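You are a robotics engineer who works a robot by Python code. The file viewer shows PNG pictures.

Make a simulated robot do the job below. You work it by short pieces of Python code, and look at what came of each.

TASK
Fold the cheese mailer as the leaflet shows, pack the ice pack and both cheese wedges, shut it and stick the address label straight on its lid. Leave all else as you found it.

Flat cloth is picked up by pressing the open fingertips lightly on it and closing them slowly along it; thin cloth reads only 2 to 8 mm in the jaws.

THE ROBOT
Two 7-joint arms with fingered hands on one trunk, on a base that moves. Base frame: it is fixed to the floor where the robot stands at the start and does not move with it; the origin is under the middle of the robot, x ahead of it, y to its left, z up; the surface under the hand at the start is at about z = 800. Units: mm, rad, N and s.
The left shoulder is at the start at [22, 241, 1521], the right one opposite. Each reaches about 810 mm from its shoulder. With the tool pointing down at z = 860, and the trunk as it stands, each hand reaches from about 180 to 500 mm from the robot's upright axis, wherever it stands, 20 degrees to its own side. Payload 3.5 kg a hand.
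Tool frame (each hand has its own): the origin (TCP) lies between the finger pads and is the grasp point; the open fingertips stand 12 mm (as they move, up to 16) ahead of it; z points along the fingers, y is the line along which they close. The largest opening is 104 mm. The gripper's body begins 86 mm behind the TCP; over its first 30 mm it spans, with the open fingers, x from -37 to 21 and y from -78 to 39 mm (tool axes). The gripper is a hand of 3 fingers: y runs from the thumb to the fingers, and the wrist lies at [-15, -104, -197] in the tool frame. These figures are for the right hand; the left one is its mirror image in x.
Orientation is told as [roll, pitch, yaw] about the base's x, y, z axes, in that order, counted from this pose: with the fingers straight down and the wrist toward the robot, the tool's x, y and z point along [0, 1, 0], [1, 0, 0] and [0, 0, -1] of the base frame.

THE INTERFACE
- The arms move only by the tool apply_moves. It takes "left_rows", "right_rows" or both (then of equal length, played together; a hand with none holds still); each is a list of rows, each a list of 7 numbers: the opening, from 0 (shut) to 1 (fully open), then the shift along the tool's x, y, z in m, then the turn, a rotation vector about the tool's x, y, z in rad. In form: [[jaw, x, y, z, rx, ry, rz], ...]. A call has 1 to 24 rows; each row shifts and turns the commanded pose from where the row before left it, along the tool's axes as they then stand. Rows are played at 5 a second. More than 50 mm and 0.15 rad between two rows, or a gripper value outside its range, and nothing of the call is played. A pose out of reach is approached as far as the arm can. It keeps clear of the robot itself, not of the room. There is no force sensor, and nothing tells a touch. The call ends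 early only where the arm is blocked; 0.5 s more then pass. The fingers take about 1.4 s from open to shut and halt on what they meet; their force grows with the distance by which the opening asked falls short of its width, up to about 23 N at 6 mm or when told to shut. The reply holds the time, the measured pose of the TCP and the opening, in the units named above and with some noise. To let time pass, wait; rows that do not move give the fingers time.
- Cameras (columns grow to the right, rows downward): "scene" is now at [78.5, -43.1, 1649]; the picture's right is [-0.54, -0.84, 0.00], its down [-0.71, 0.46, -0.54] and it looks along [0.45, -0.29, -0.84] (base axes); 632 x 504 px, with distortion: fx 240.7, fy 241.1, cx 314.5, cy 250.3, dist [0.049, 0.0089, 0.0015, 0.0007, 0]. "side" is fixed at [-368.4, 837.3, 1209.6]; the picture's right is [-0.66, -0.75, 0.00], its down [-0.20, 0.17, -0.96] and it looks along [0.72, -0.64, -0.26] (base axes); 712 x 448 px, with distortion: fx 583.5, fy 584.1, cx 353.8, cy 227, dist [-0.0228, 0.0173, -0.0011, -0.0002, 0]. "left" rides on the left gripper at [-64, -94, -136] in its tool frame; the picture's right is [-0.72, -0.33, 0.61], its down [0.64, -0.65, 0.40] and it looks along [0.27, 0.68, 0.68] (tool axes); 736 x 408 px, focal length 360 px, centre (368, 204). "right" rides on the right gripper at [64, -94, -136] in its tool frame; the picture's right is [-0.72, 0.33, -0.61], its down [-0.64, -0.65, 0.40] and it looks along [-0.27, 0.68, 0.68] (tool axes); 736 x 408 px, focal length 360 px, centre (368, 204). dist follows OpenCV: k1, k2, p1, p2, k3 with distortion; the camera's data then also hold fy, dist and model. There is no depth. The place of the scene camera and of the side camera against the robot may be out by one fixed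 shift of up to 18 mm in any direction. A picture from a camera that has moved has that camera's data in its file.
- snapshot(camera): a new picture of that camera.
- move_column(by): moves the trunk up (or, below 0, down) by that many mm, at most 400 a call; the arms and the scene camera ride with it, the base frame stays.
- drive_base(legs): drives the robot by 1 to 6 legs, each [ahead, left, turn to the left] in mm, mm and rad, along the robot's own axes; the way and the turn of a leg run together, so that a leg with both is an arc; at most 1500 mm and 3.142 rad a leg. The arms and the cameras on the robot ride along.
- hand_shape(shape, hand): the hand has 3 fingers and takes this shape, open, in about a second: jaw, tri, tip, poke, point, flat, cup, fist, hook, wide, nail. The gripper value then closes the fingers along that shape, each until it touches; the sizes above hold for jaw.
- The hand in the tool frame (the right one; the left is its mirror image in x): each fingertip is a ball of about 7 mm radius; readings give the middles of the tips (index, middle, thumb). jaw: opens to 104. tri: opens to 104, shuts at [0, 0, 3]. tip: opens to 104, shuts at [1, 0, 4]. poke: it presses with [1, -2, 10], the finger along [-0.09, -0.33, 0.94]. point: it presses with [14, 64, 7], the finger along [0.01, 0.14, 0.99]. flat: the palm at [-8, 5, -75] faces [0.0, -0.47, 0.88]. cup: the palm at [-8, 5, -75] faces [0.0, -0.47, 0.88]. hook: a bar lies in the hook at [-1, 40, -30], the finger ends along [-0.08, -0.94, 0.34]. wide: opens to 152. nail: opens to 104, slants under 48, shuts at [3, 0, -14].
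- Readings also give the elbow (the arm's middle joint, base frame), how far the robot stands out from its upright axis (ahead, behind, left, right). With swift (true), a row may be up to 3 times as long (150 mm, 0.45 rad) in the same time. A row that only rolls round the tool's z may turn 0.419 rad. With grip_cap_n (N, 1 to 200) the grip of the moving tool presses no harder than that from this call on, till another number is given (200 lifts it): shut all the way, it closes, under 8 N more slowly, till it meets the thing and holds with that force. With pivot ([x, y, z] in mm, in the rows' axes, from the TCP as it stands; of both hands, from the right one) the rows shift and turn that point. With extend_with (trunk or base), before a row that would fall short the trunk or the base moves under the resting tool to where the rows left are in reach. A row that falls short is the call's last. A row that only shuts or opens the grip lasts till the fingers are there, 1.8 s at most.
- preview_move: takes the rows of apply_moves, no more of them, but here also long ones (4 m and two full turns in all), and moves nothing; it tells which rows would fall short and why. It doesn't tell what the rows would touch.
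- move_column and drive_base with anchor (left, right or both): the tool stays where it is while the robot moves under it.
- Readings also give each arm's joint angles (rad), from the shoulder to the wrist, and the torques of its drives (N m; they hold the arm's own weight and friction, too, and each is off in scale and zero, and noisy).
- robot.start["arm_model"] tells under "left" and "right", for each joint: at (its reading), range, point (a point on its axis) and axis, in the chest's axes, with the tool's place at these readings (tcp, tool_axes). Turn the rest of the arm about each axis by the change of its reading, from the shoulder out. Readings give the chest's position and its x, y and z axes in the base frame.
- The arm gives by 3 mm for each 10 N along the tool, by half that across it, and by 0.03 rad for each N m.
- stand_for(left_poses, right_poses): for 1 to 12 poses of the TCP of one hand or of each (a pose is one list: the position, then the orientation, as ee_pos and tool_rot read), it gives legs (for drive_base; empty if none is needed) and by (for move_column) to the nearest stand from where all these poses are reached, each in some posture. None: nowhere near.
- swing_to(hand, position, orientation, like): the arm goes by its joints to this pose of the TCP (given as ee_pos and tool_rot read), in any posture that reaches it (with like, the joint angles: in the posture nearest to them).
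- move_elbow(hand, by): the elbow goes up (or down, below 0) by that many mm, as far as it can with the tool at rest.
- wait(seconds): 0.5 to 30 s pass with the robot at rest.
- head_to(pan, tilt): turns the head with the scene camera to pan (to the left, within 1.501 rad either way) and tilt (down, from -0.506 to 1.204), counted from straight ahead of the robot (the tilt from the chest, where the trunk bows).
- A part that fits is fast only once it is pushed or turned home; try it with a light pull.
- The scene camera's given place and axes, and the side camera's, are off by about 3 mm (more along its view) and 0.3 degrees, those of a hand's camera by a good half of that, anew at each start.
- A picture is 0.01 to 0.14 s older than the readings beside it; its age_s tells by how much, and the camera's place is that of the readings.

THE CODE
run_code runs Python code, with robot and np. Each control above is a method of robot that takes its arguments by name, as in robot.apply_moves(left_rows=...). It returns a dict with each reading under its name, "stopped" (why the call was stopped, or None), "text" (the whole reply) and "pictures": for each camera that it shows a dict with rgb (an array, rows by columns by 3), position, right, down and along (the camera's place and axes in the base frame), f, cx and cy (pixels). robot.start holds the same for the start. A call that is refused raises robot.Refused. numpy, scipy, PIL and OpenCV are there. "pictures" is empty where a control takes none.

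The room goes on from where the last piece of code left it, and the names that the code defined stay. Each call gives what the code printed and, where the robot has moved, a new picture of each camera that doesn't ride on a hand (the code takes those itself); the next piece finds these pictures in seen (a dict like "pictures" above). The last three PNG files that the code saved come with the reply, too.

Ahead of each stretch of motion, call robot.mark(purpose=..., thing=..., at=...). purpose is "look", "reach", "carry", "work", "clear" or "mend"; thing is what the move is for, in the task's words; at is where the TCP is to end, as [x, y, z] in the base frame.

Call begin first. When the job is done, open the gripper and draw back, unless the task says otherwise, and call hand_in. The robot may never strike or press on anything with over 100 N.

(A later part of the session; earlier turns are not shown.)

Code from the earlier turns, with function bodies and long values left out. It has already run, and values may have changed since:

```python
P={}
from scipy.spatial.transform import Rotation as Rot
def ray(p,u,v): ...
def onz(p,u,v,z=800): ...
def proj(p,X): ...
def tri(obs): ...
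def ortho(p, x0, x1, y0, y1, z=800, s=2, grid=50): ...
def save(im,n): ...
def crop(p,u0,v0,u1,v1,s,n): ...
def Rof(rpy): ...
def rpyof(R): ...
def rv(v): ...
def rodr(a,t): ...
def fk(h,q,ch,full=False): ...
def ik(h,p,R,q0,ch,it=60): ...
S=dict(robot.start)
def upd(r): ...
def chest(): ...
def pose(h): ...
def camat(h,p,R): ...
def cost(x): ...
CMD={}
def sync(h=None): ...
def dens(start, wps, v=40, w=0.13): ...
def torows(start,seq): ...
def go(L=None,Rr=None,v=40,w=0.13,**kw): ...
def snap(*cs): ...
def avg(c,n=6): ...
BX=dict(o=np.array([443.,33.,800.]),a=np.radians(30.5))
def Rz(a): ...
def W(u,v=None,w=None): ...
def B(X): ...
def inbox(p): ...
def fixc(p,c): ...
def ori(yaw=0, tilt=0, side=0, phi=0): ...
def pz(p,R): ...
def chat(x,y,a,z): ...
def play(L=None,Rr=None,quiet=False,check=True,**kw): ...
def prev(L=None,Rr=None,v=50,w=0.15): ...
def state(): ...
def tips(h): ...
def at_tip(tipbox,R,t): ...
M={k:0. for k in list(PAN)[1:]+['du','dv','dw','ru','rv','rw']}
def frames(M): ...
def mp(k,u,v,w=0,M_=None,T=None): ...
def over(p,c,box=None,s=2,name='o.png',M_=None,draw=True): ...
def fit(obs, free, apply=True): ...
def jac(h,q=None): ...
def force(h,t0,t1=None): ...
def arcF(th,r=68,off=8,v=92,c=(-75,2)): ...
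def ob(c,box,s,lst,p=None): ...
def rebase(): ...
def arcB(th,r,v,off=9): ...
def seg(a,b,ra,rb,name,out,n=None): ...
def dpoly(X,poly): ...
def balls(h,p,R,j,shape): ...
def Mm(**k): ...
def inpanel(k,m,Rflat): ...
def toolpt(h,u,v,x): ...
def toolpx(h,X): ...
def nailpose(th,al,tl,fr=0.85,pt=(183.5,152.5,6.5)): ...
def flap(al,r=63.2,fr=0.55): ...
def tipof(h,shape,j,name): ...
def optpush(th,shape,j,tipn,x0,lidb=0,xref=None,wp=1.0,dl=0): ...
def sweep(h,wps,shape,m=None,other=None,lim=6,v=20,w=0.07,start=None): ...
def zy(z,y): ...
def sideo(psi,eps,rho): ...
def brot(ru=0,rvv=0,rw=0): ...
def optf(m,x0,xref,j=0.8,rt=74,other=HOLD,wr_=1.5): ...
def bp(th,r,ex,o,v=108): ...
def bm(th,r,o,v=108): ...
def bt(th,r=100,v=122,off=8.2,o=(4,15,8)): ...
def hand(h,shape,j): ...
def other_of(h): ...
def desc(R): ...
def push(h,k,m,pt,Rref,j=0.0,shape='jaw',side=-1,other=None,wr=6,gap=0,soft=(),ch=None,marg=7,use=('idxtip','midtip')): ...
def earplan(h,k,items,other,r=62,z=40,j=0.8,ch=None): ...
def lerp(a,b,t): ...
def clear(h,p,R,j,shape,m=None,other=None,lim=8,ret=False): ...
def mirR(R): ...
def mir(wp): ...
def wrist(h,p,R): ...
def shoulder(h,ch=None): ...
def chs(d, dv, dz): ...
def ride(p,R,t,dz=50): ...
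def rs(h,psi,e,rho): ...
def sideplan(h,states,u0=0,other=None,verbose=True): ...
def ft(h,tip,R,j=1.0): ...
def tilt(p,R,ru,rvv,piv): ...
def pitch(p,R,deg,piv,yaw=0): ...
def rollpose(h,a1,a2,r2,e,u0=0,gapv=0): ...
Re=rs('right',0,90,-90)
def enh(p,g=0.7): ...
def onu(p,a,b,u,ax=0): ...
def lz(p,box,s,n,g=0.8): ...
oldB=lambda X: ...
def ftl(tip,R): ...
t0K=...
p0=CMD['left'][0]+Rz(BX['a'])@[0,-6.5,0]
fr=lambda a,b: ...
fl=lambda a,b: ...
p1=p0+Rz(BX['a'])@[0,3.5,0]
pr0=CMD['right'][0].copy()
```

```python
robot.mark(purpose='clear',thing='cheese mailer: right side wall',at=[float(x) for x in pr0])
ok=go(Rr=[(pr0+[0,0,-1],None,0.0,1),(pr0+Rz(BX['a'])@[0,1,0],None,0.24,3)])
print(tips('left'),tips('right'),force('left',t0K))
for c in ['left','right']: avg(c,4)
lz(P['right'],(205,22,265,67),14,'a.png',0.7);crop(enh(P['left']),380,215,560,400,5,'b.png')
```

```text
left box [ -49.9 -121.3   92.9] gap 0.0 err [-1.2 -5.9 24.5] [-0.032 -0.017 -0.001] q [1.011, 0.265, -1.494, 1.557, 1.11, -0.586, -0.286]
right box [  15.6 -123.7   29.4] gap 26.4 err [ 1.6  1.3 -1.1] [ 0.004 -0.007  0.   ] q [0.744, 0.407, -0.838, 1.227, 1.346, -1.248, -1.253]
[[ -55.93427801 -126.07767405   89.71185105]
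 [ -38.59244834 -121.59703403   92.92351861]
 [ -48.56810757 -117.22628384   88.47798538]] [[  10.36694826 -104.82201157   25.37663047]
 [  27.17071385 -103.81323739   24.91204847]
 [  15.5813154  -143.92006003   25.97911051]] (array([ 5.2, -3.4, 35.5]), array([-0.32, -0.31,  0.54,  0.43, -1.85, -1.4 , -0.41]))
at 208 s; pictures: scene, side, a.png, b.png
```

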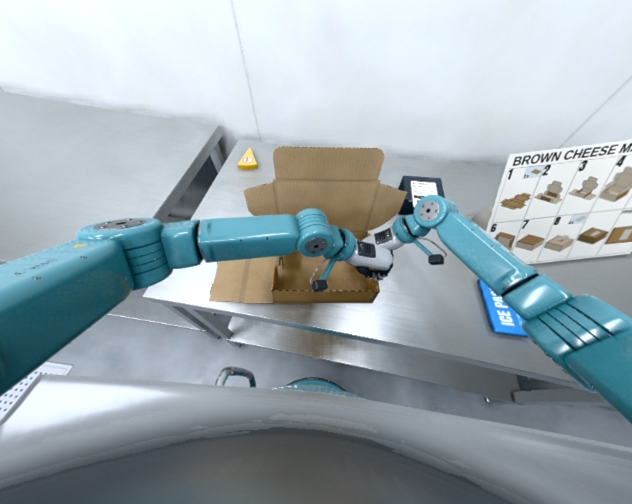

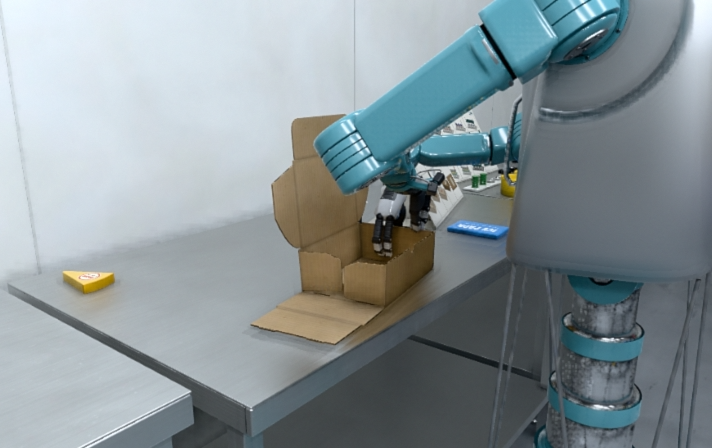

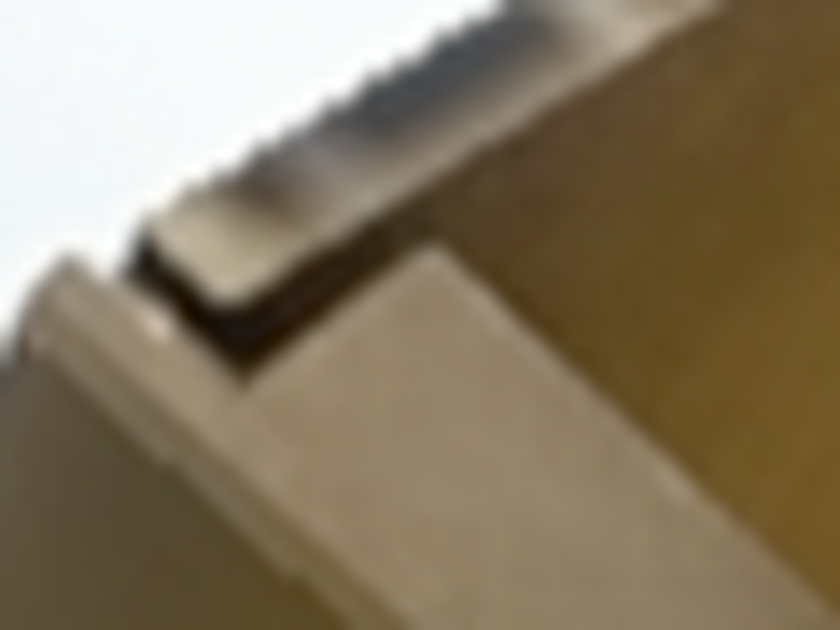

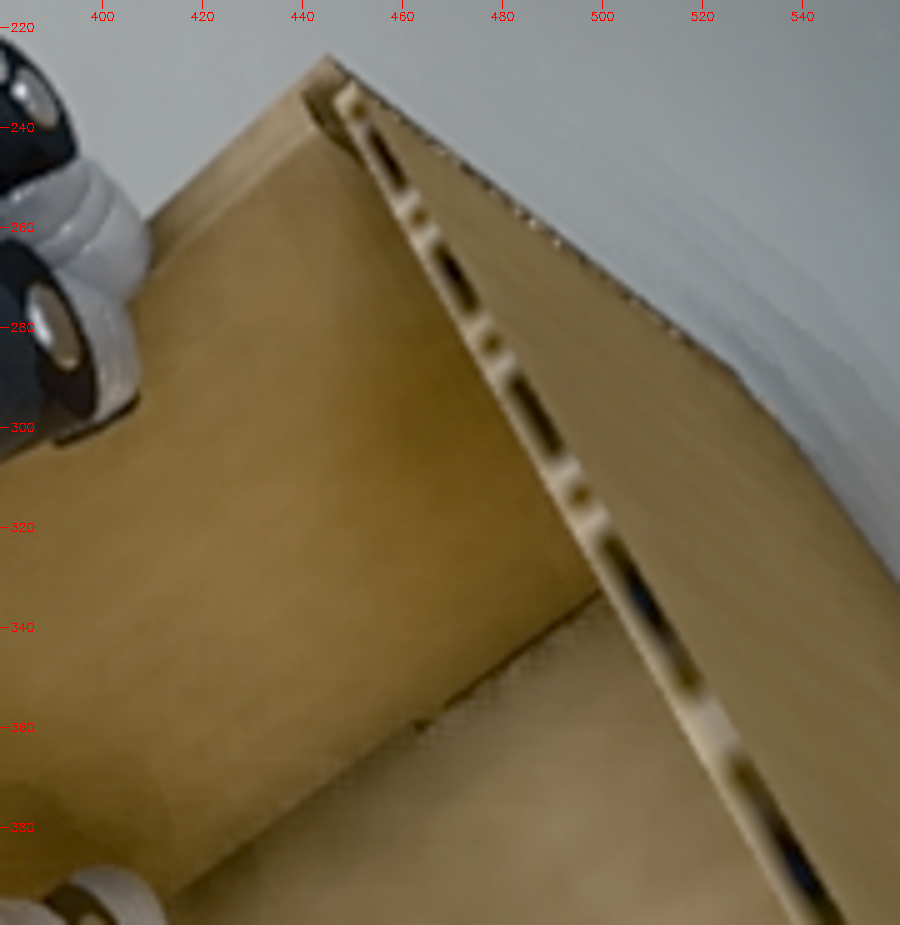

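```python
pl0=pose('left')[0].copy()
robot.mark(purpose='clear',thing='cheese mailer: rim of the right wall',at=[float(x) for x in pl0+[0,0,18]])
ok=go(L=[(pl0+[0,0,1],None,0.0,5),(pl0+Rz(BX['a'])@[0,4,18],None,0.0,2)])
print(tips('left'),tips('right'))
for c in ['left','right']: avg(c,4)
lz(P['right'],(205,22,265,67),14,'a.png',0.7);crop(enh(P['left']),380,195,560,400,5,'b.png')
```

```text
left box [ -51.  -117.2  113.1] gap 0.0 err [-1.   0.1  2.2] [ 0.002 -0.003  0.001] q [1.044, 0.279, -1.471, 1.63, 1.075, -0.675, -0.206]
right box [  17.7 -125.8   30.8] gap 26.4 err [ 3.7 -0.8  0.3] [ 0.005 -0.006  0.   ] q [0.744, 0.407, -0.838, 1.229, 1.346, -1.248, -1.251]
[[ -57.34427666 -121.8012264   109.5078648 ]
 [ -40.41154672 -120.50217726  110.80598961]
 [ -50.45336827 -115.4813823   111.34768875]] [[  12.38020633 -106.84638213   26.81971638]
 [  29.18349746 -105.83663061   26.34033229]
 [  17.595213   -145.94554144   27.3387987 ]]
at 210 s; pictures: scene, side, a.png, b.png
```

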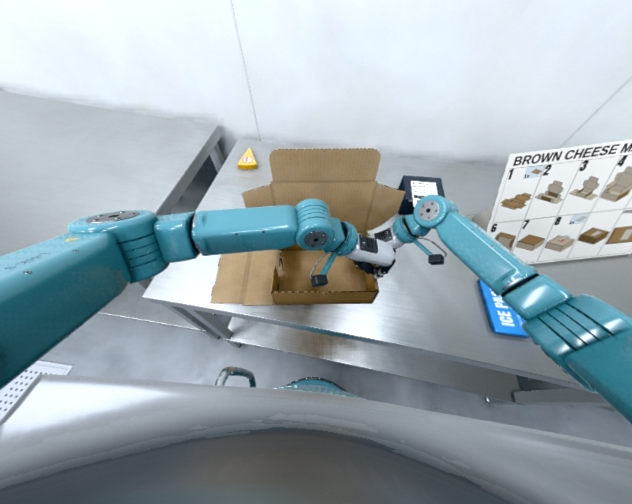

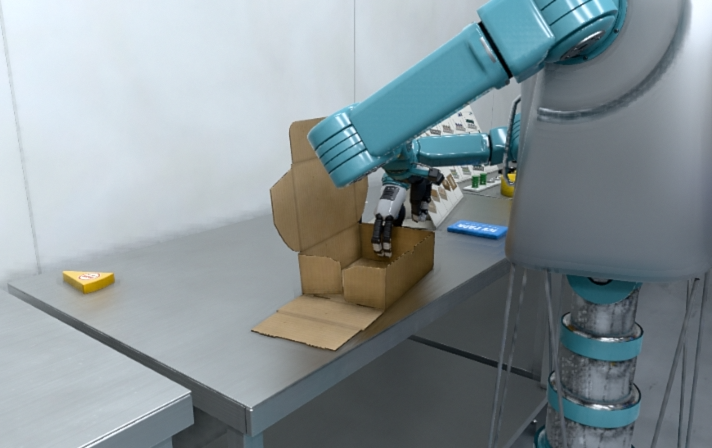

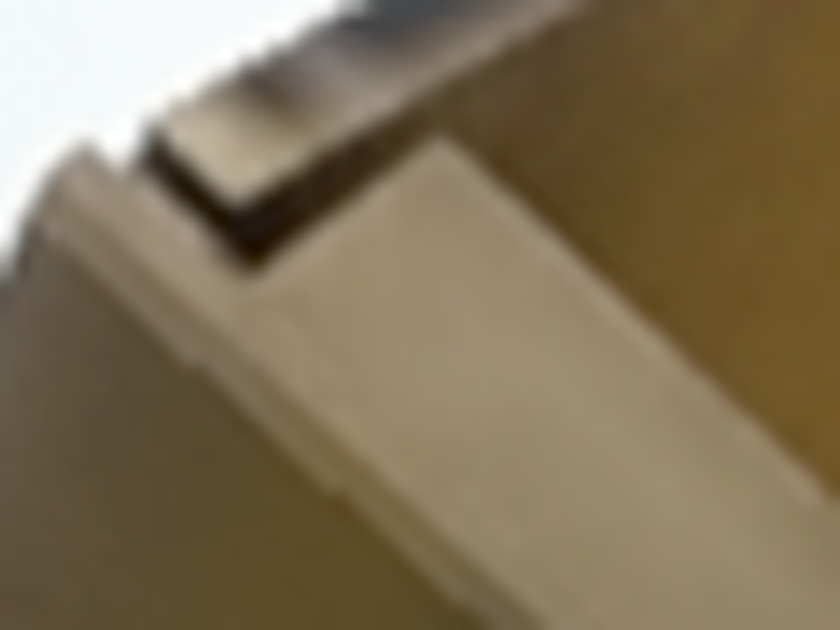

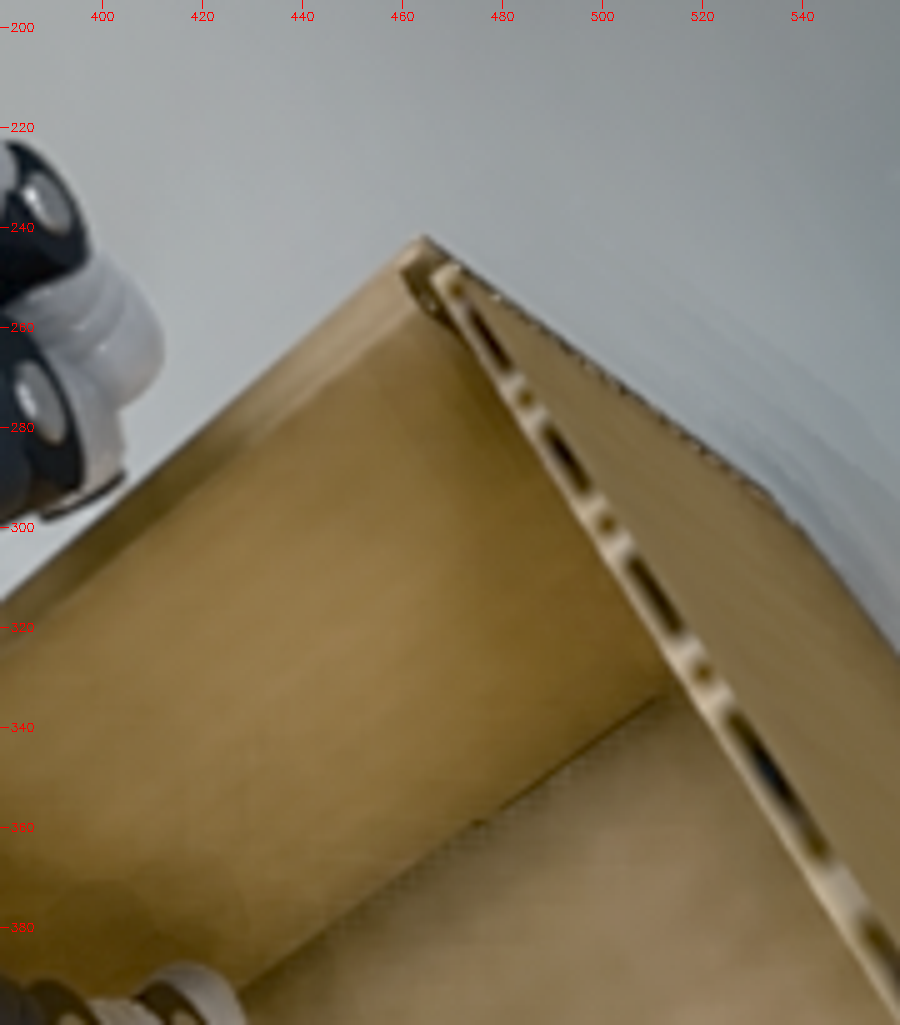

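```python
M.update(R=89,R1=81,R2=100,B=86,F=88.5)
for c in ['scene','side']: avg(c,4)
over(enh(P['left']),'left',None,1.5,'a.png');over(enh(P['right']),'right',None,1.5,'b.png');over(P['side'],'side',(230,100,470,370),3.5,'c.png')
def sweep2(wl,wr,m=None,lim=6,v=40,w=0.15,sl='jaw',sr='jaw',skip=0):
    a=dens(CMD['left'],wl,v,w) if wl else [tuple(CMD['left'])];b=dens(CMD['right'],wr,v,w) if wr else [tuple(CMD['right'])];n=max(len(a),len(b));a+=[a[-1]]*(n-len(a));b+=[b[-1]]*(n-len(b));out={}
    for i in range(skip,n):
        for h,x,o in(('left',a[i]+(sl,),('right',)+b[i]+(sr,)),('right',b[i]+(sr,),None)):
            for k,d in clear(h,*x,m,o,lim).items():
                k=h[0]+':'+k
                if k not in out or d<out[k][0]: out[k]=(d,i)
    return n,dict(sorted(out.items(),key=lambda a:a[1]))
RsL=rs('left',0,18,45);RPr=ori(0,0,28);pPr=W(-85.5,-45,54)
wl=[(W(-60,40,150),lerp((0,CMD['left'][1],0),(0,RsL,0),0.3)[1],0.3),(W(-85,230,130),lerp((0,CMD['left'][1],0),(0,RsL,0),0.72)[1],0.8),ft('left',(-66,322,24),RsL)]
wr=[(None,None,0.3,2),(W(12,-124,105),rs('right',0,85,-90),0.35,3),(W(-70,-85,118),lerp((0,Re,0),(0,RPr,0),0.75)[1],0.4),(pPr-RPr[:,2]*50,RPr,0.4),(pPr,RPr,0.3)]
print(sweep2(wl,wr));prev(L=wl,Rr=wr)
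```

```text
(19, {'l:mid-other': (24, 0)})
19 every row is in reach
left fingertips at the last pose, as now bent (base frame): [[227.0, 325.0, 870.0], [214.0, 325.0, 859.0], [218.0, 325.0, 868.0]]
right fingertips at the last pose, as now bent (base frame): [[381.0, 15.0, 853.0], [387.0, 2.0, 845.0], [346.0, -4.0, 851.0]]
at 210 s; pictures: scene, side, a.png, b.png, c.png
```

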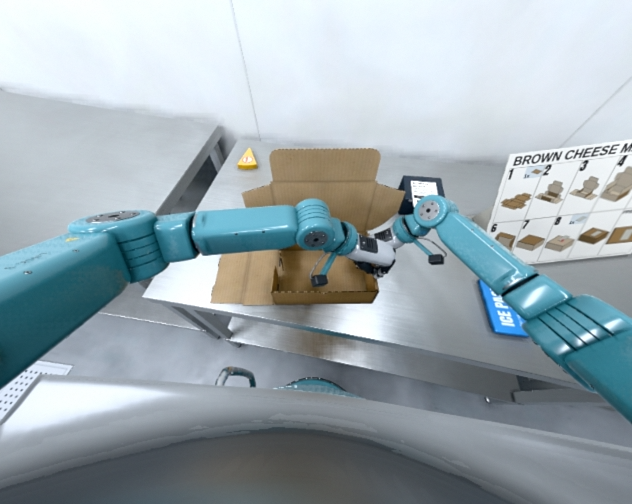

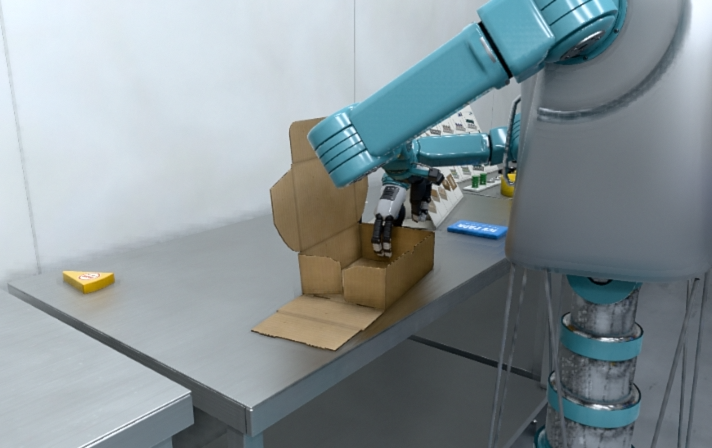

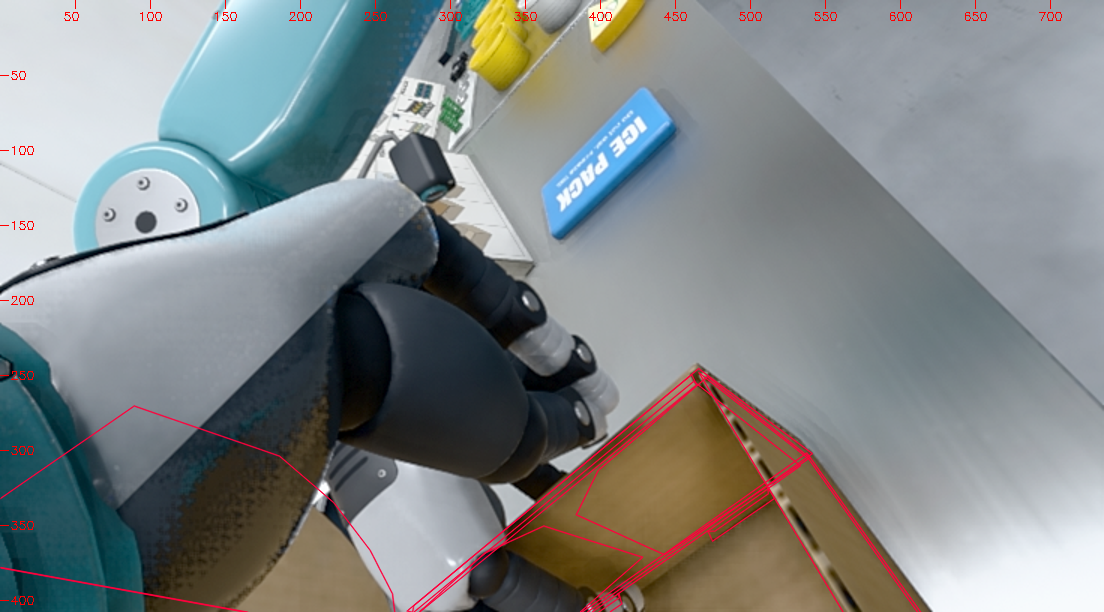

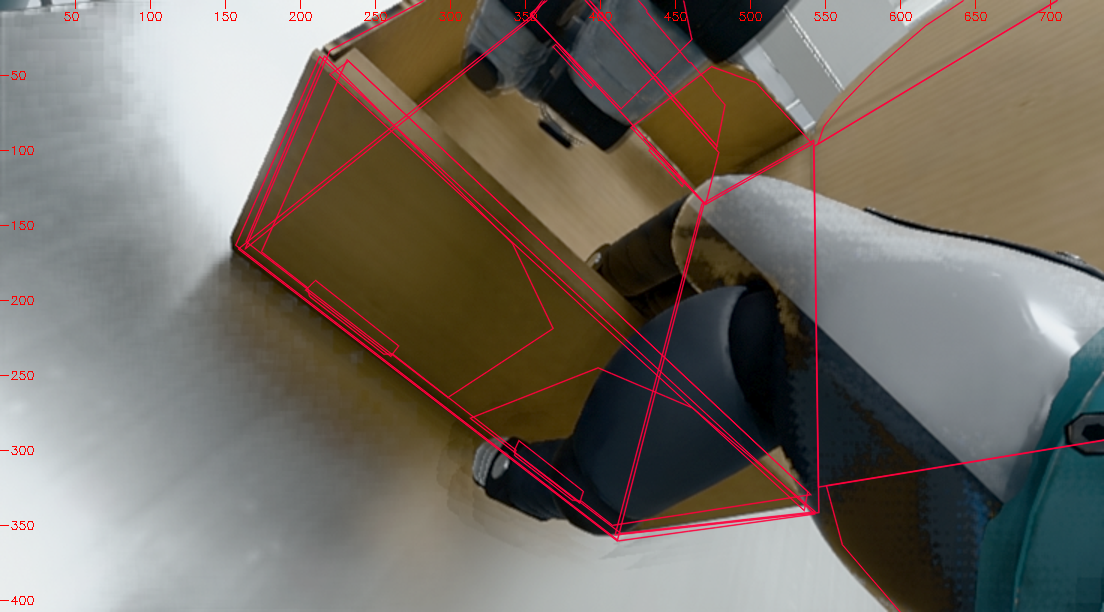

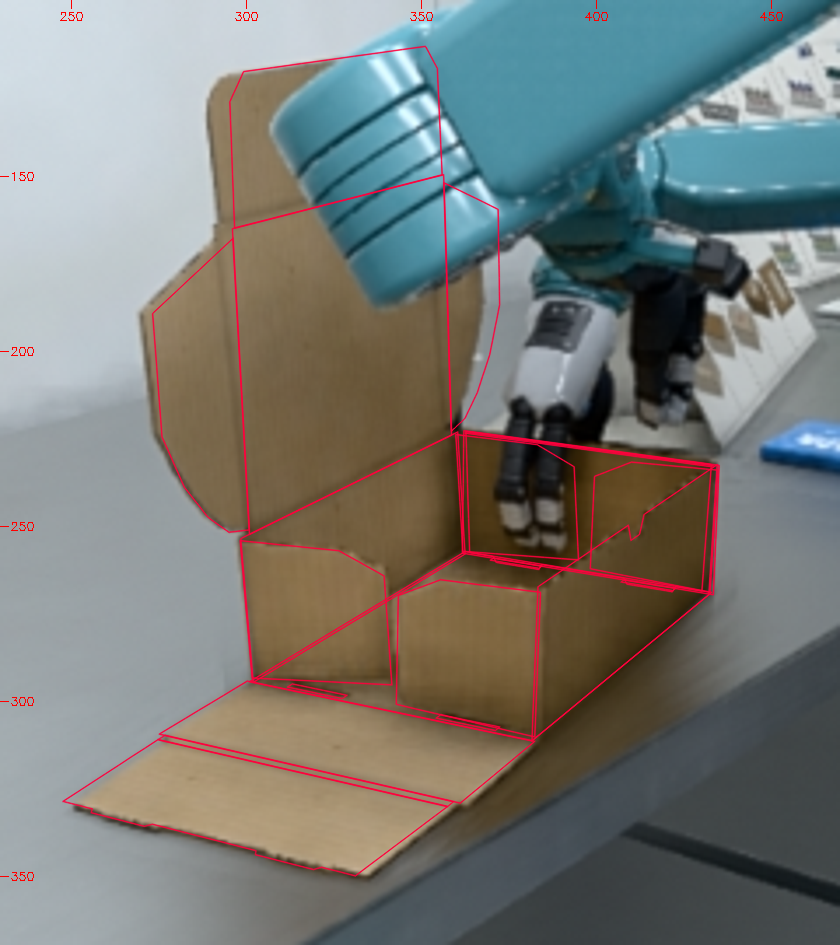

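```python
M['lid']=-2
robot.mark(purpose='reach',thing='cheese mailer: front wall (hold) and left side panel',at=[float(x) for x in pPr])
ok=go(L=wl,Rr=wr,w=0.15)
if ok:
    ok=go(Rr=[(None,None,0.0)],grip_cap_n=200,quiet=True);t0R=list(S['right_joint torques']);print(tips('right'),tips('left'))
for c in ['left','right','scene']: avg(c,3)
over(enh(P['left']),'left',None,1.5,'a.png');over(enh(P['right']),'right',None,1.5,'b.png');over(P['scene'],'scene',(150,120,450,370),3,'c.png')
```

```text
left box [-108.3  312.9   68.6] gap 103.0 err [-2.3  1.   2.2] [ 0.003 -0.006 -0.001] q [-0.463, 1.356, -0.407, 1.813, 2.812, -0.307, -0.049]
right box [-84.6 -44.2  55.3] gap 30.0 err [0.9 0.8 1.3] [ 0.003 -0.     0.   ] q [-0.037, 0.332, -0.576, 2.065, 0.197, -0.99, 0.75]
[[-80.4492995  -37.18504027  53.68959132]
 [-78.71472481 -52.15482788  46.06615971]
 [-92.53973341 -43.17211555  52.75346232]] [[ -65.54997233  319.37970173   35.37905259]
 [ -73.93554494  324.36614276   21.32638104]
 [-150.98226963  298.07330991  107.33445715]]
at 217 s; pictures: scene, side, a.png, b.png, c.png
```

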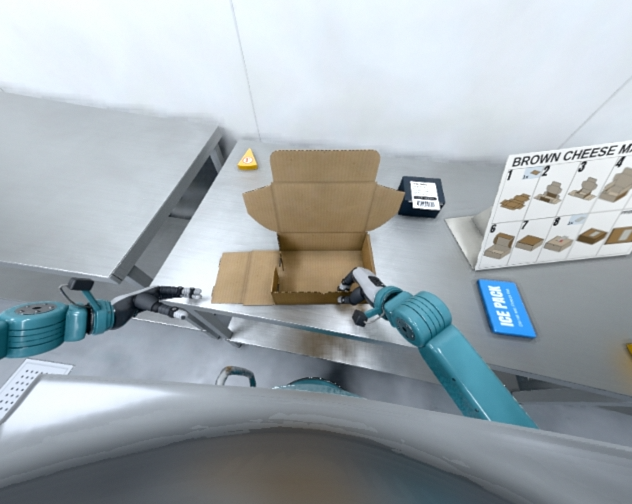

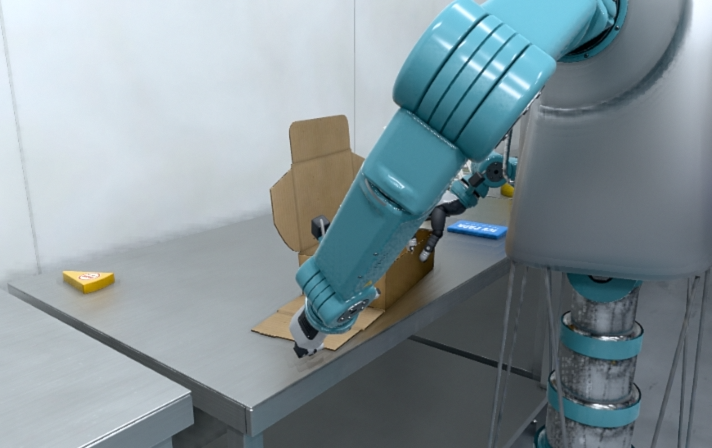

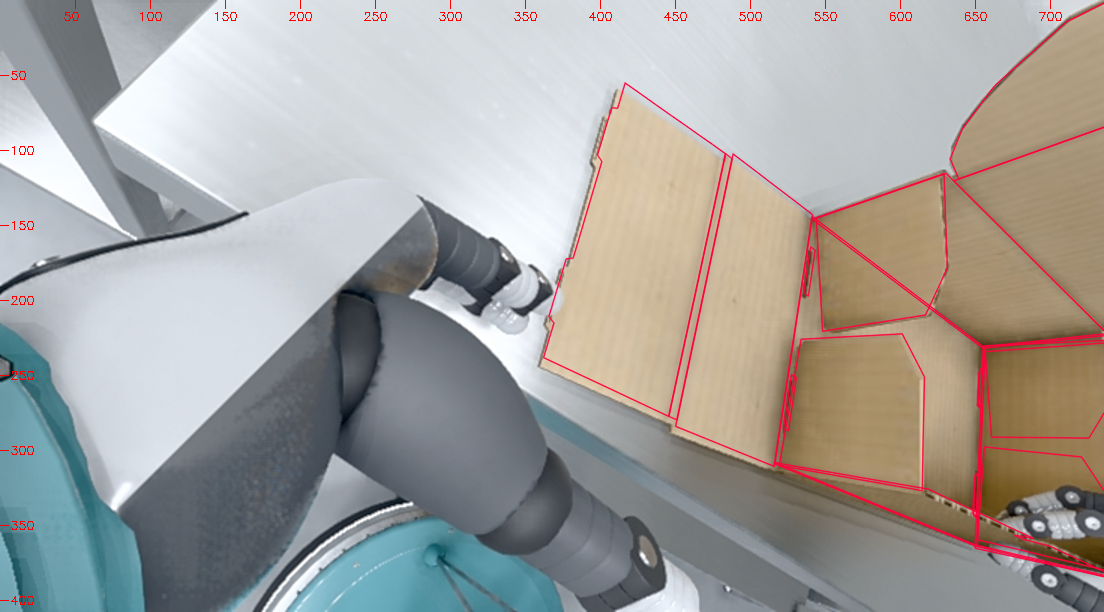

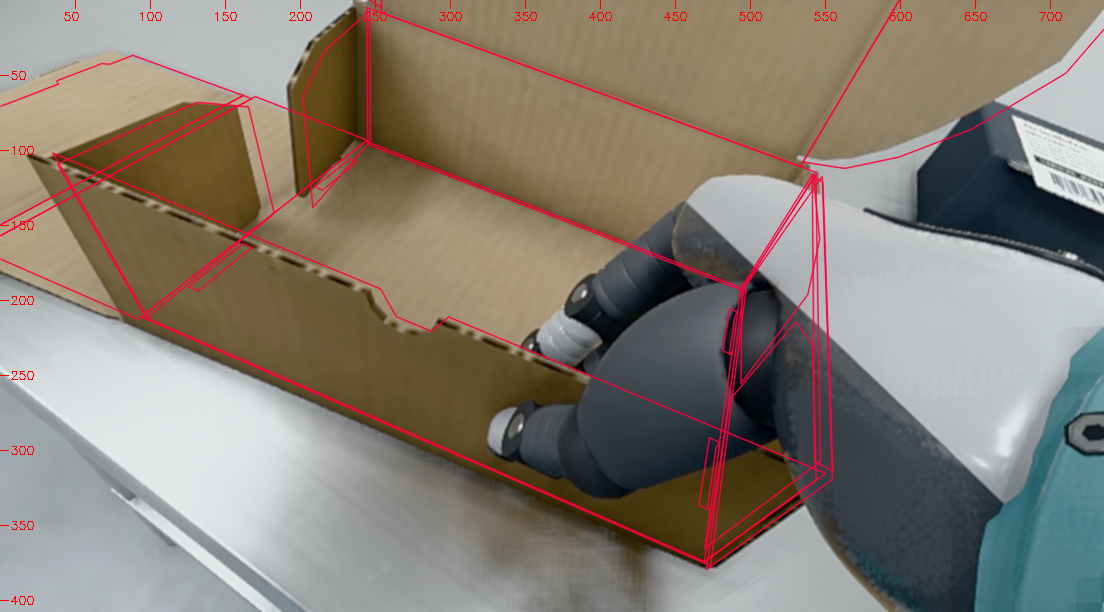

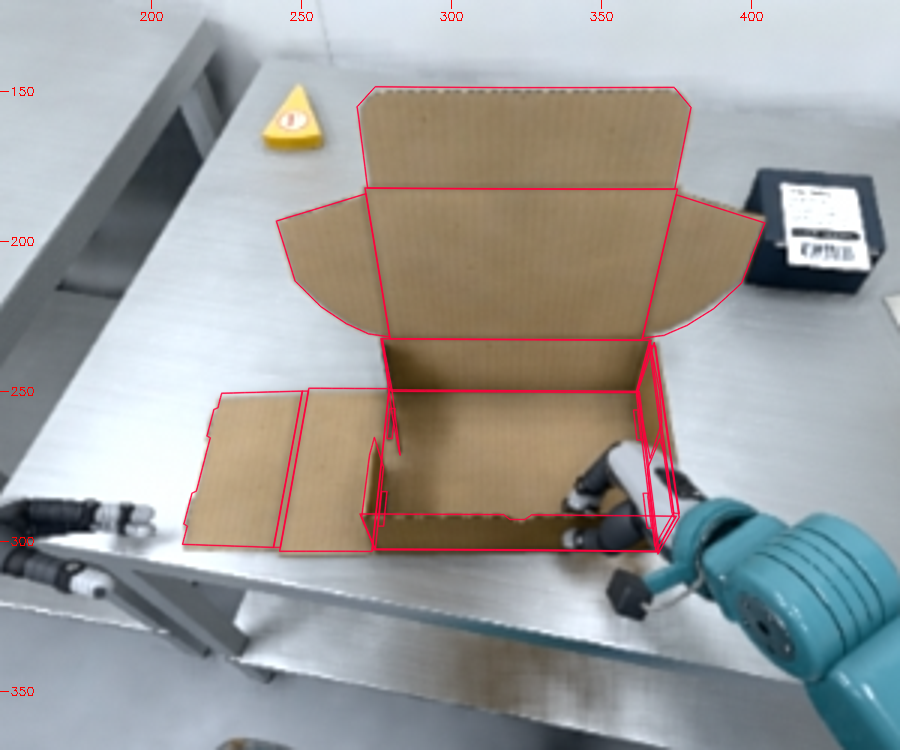

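```python
arcR=[pitch(pPr,RPr,d,(83,0,0),0.6)+(0.0,) for d in (5,10.5,16,21)]
Q=Rz(np.radians(0.6))@rv([0,np.radians(21),0]);t=np.array([83,1,0])-Q@[84,0,0];rvv=np.degrees(Rot.from_matrix(Q).as_rotvec())
mT=Mm(du=t[0],dv=t[1],dw=t[2],ru=rvv[0],rv=rvv[1],rw=rvv[2],L=0)
robot.mark(purpose='work',thing='cheese mailer: tip it to lift the left side panel',at=[float(x) for x in arcR[-1][0]])
ok=go(Rr=arcR,L=[ft('left',(-58,318,19),RsL)+(4,)]);print(tips('left'))
for c in ['scene','side','left']: snap(c)
over(P['scene'],'scene',(150,120,450,370),3,'a.png',M_=mT)
over(P['left'],'left',None,1.5,'b.png',M_=mT)
```

```text
left box [-99.7 308.   63.5] gap 103.0 err [-1.7  0.1  2.1] [ 0.003 -0.006 -0.001] q [-0.429, 1.307, -0.389, 1.798, 2.606, -0.323, 0.138]
right box [-54.1 -43.8 110.5] gap 0.0 err [ 0.8  0.9 -0.5] [ 0.004 -0.005 -0.001] q [0.318, 0.22, -0.511, 1.974, 0.506, -1.571, 0.827]
[[ -56.92558033  314.45833376   30.27905259]
 [ -65.31115295  319.44477479   16.22638104]
 [-142.35787764  293.15194194  102.23445715]]
at 218 s; pictures: scene, side, a.png, b.png
```

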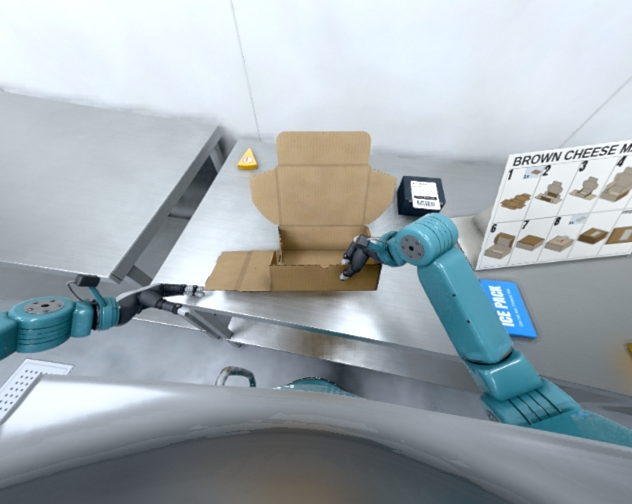

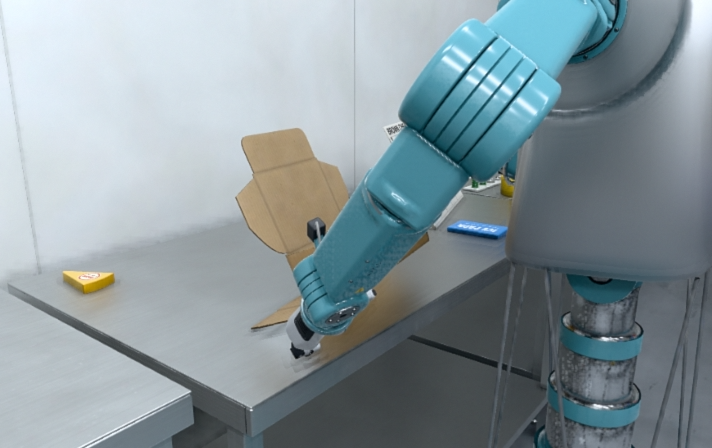

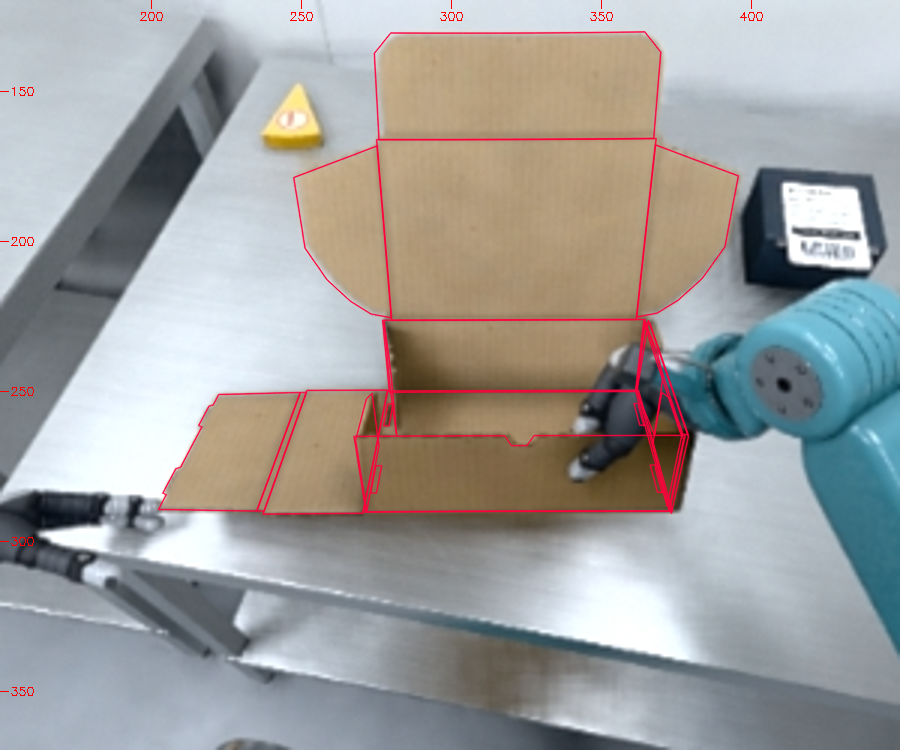

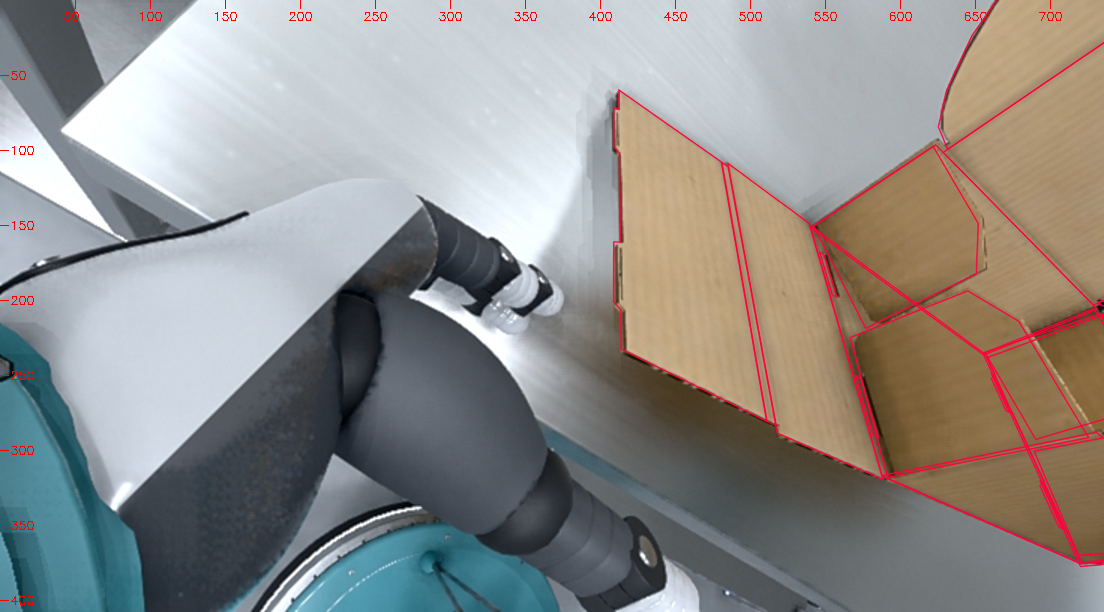

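```python
wl=[ft('left',(-58,270,19),RsL)+(3,)]
print(sweep('left',wl,'jaw',m=mT,lim=8))
robot.mark(purpose='reach',thing='cheese mailer: under the left side panel',at=[float(x) for x in wl[-1][0]])
ok=go(L=wl,quiet=True)
pHr=pPr+Rz(BX['a'])@[0,0,-11.5]
if ok:
    robot.mark(purpose='work',thing='cheese mailer: set it down with the left side panel on the fingers',at=[float(x) for x in pHr])
    ok=go(Rr=[arcR[2],arcR[1],arcR[0],(pPr,RPr,0.0,2),(pHr,RPr,0.0,2)])
print(force('right',t0R),tips('left'),tips('right'))
M.update(L=9,L1=6,L2=6)
for c in ['left','right']: avg(c,2)
over(enh(P['right']),'right',None,1.5,'b.png')
over(P['left'],'left',None,1.5,'c.png')
```

```text
{'mid-table': (5, 0), 'midtip-table': (6, 0), 'idx-L2': (8, 2)}
left box [-100.7  260.    62.4] gap 100.6 err [-2.7  0.2  1. ] [ 0.003 -0.006 -0.001] q [-0.199, 1.302, -0.656, 1.906, 2.384, -0.162, 0.379]
right box [-82.7 -44.7  51.4] gap 0.0 err [2.8 0.3 8.9] [ 0.014 -0.011  0.   ] q [-0.038, 0.333, -0.572, 2.059, 0.204, -0.969, 0.744]
(array([-2.5, -1.6, 18.6]), array([ 0.47,  0.37, -0.39, -0.04,  0.27, -0.22, -0.01])) [[ -57.93859379  266.49268143   29.17905259]
 [ -66.32416641  271.47912246   15.12638104]
 [-143.3708911   245.1862896   101.13445715]] [[-79.4551609  -38.62629159  51.1205891 ]
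 [-79.42786041 -52.48417106  42.90241223]
 [-91.12735407 -43.18104497  49.26744899]]
at 221 s; pictures: scene, side, b.png, c.png
```

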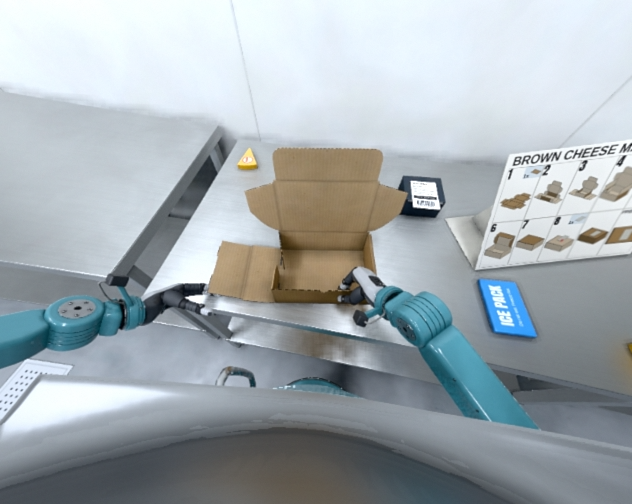

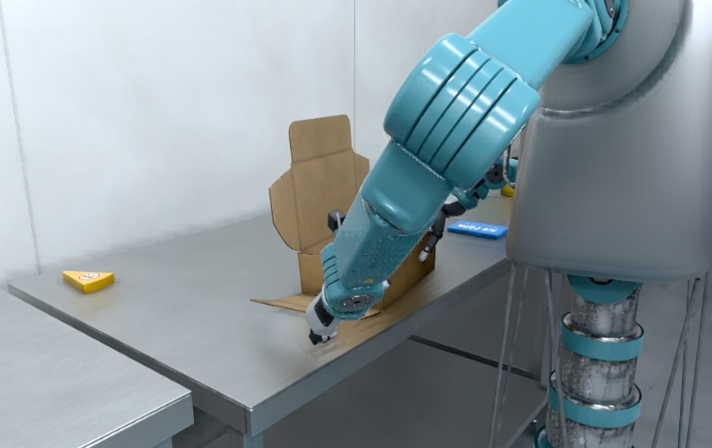

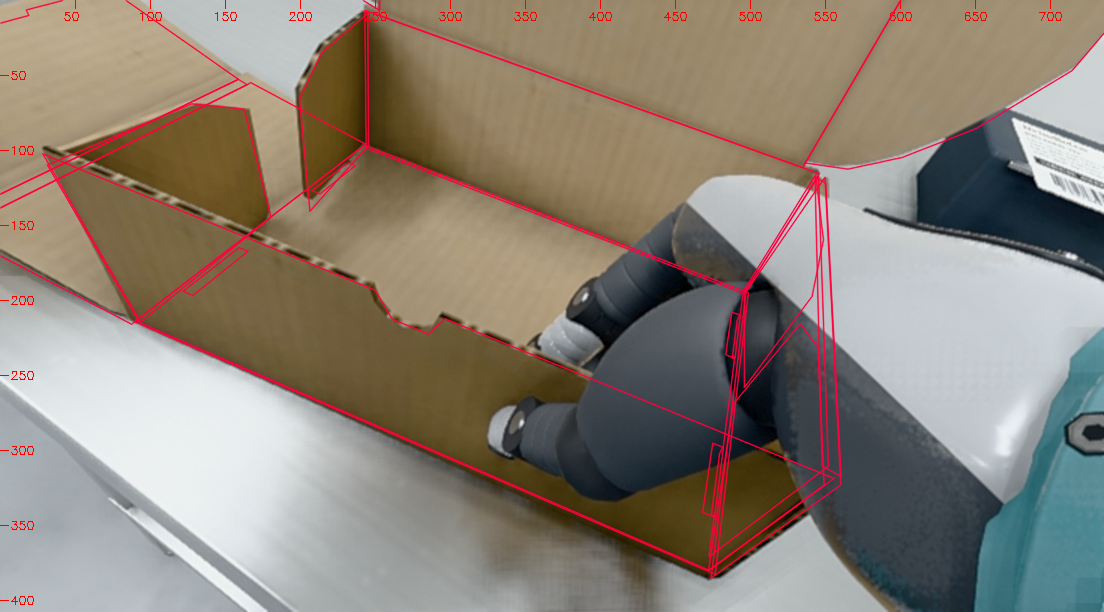

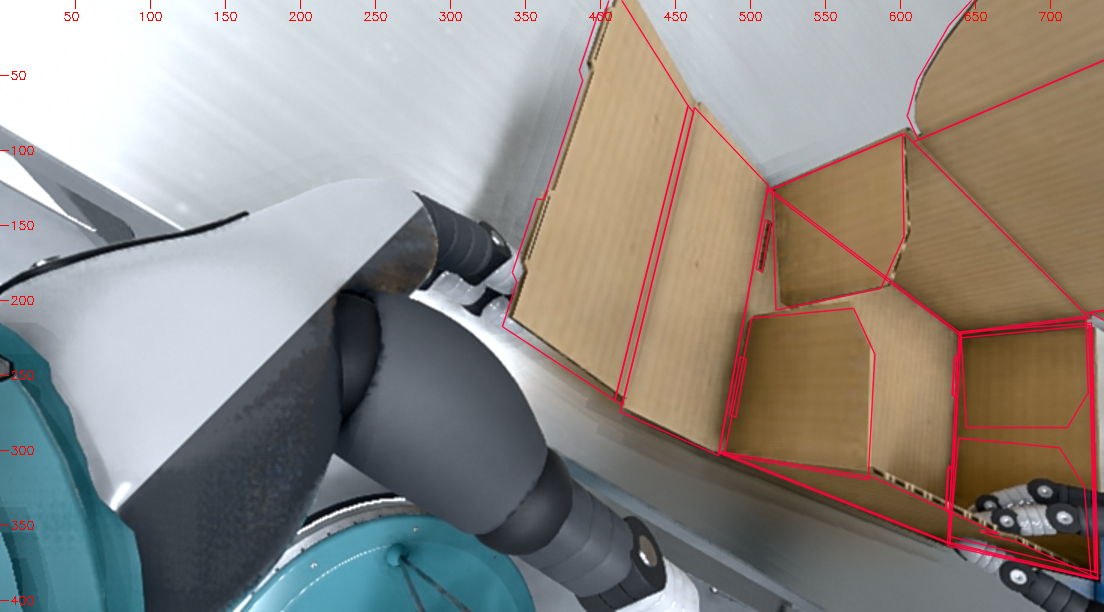

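```python
M.update(B=84,F=89.5)
ST=[(14,8,8,56,1.0,(0,19,42)),(30,15,15,55,1.0,(0,22,28)),(48,20,20,53,1.0,(0,27,10)),(68,21,21,51,1.0,(0,34,-14)),(88,21,21,50,1.0,(0,43,-43)),(90,33,33,51,1.0,(0,52,-64)),(90,47,45,53,0.85,(0,62,-85))]
SL=[]
for s,u0 in zip(ST,(-42,-26,-12,-2,6,10,14)): SL+=sideplan('left',[s],u0=u0,other=other_of('left'))
SL2=[rollpose('left',58,57,55,72,u0=14,gapv=12),rollpose('left',68,67,56,80,u0=14,gapv=11),rollpose('left',77,76,56,86,u0=14,gapv=9)]
prev(L=SL+SL2)
```

```text
(14, 8, 8) [-84. 256.  79.] 0.0 ('z', array([-0.  , -0.95, -0.33]), 'y', array([ 0.74,  0.22, -0.63])) q [-0.1  1.3 -0.8  1.9  2.3 -0.1  0.4] 0 {'idxtip-L2': 0, 'idx-L2': 4}
(30, 15, 15) [-77. 232. 115.] 0.0 ('z', array([-0.  , -0.93, -0.37]), 'y', array([ 0.88,  0.18, -0.44])) q [-0.2  1.3 -0.6  2.1  2.3 -0.   0.3] 0 {'idxtip-L2': 0}
(48, 20, 20) [-70. 194. 132.] 0.0 ('z', array([-0.  , -0.89, -0.45]), 'y', array([ 0.98,  0.08, -0.15])) q [-0.1  1.3 -0.7  2.1  2.2  0.1  0. ] 0 {'idxtip-L2': 0}
(68, 21, 21) [-60. 158. 126.] 0.0 ('z', array([-0.  , -0.83, -0.56]), 'y', array([ 0.97, -0.14,  0.2 ])) q [-0.2  1.  -0.5  2.   1.9 -0.2 -0.2] 0 {'idxtip-L2': 0, 'midtip-L2': 4}
(88, 21, 21) [-39. 130. 106.] 0.0 ('z', array([-0.  , -0.73, -0.68]), 'y', array([ 0.73, -0.47,  0.5 ])) q [-0.   0.7 -0.3  1.8  1.9 -0.6 -0.8] 0 {'idxtip-L2': 0, 'midtip-L2': 1}
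(90, 33, 33) [-18. 123.  87.] 0.0 ('z', array([ 0.  , -0.62, -0.79]), 'y', array([ 0.44, -0.71,  0.55])) q [ 0.2  0.6 -0.4  1.6  1.9 -0.8 -1.2] 0 {'midtip-L2': 0, 'idxtip-L2': 2}
(90, 47, 45) [  7. 115.  72.] 0.0 ('z', array([-0.  , -0.47, -0.88]), 'y', array([ 0.09, -0.88,  0.47])) q [ 0.4  0.6 -0.6  1.4  1.8 -1.1 -1.4] 0 {'midtip-L2': 0, 'idxtip-L2': 1}
(58, 57) [ 11. 108.  60.] 0.66 {'idxtip-L2': 0, 'midtip-L2': 0}
(68, 67) [ 11. 111.  48.] 0.55 {'idxtip-L2': 0, 'midtip-L2': 0}
(77, 76) [ 12. 116.  39.] 0.4 {'idxtip-L2': 0, 'midtip-L2': 0}
23 every row is in reach
left fingertips at the last pose, as now bent (base frame): [[411.0, 132.0, 841.0], [428.0, 134.0, 841.0], [377.0, 240.0, 835.0]]
at 221 s; pictures: scene, side
```

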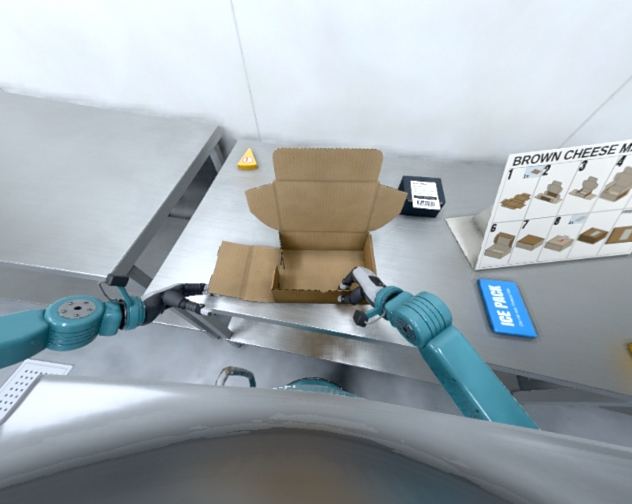

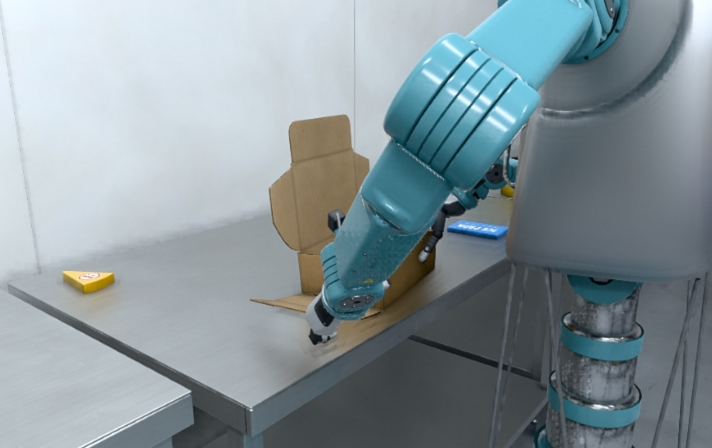

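```python
robot.mark(purpose='work',thing='cheese mailer: raise the left side wall',at=[float(x) for x in SL[4][0]])
ok=go(L=SL[:5],v=30,w=0.15,quiet=True)
if ok:
    robot.mark(purpose='work',thing='cheese mailer: roll the left inner panel over the ears',at=[float(x) for x in SL2[1][0]])
    ok=go(L=[SL[5]+(4,),SL[6]+(4,),SL2[0]+(4,),SL2[1]+(4,)],v=30,w=0.15)
print(force('right',t0R),tips('left'))
M.update(L=90,L1=62,L2=73)
for c in ['left','right']: avg(c,3)
over(enh(P['right']),'right',(0,0,380,240),3,'a.png',draw=False)
over(enh(P['left']),'left',None,1.5,'c.png')
```

```text
left box [  9.6 111.   51.2] gap 56.9 err [-1.9 -0.1  3.6] [-0.002 -0.006 -0.002] q [0.559, 0.571, -0.726, 1.491, 1.454, -1.1, -1.134]
right box [-82.6 -44.8  51.1] gap 0.0 err [2.9 0.2 8.6] [ 0.014 -0.011  0.   ] q [-0.038, 0.333, -0.572, 2.058, 0.204, -0.967, 0.744]
(array([-2.9, -2.1, 18.9]), array([ 0.19,  0.09, -0.13, -0.01,  0.08, -0.2 , -0.01])) [[  3.56093229  75.30586702  54.04691454]
 [ 19.66043977  73.63756448  53.50596585]
 [  9.55421518 143.05000413  42.69867914]]
at 228 s; pictures: scene, side, a.png, c.png
```

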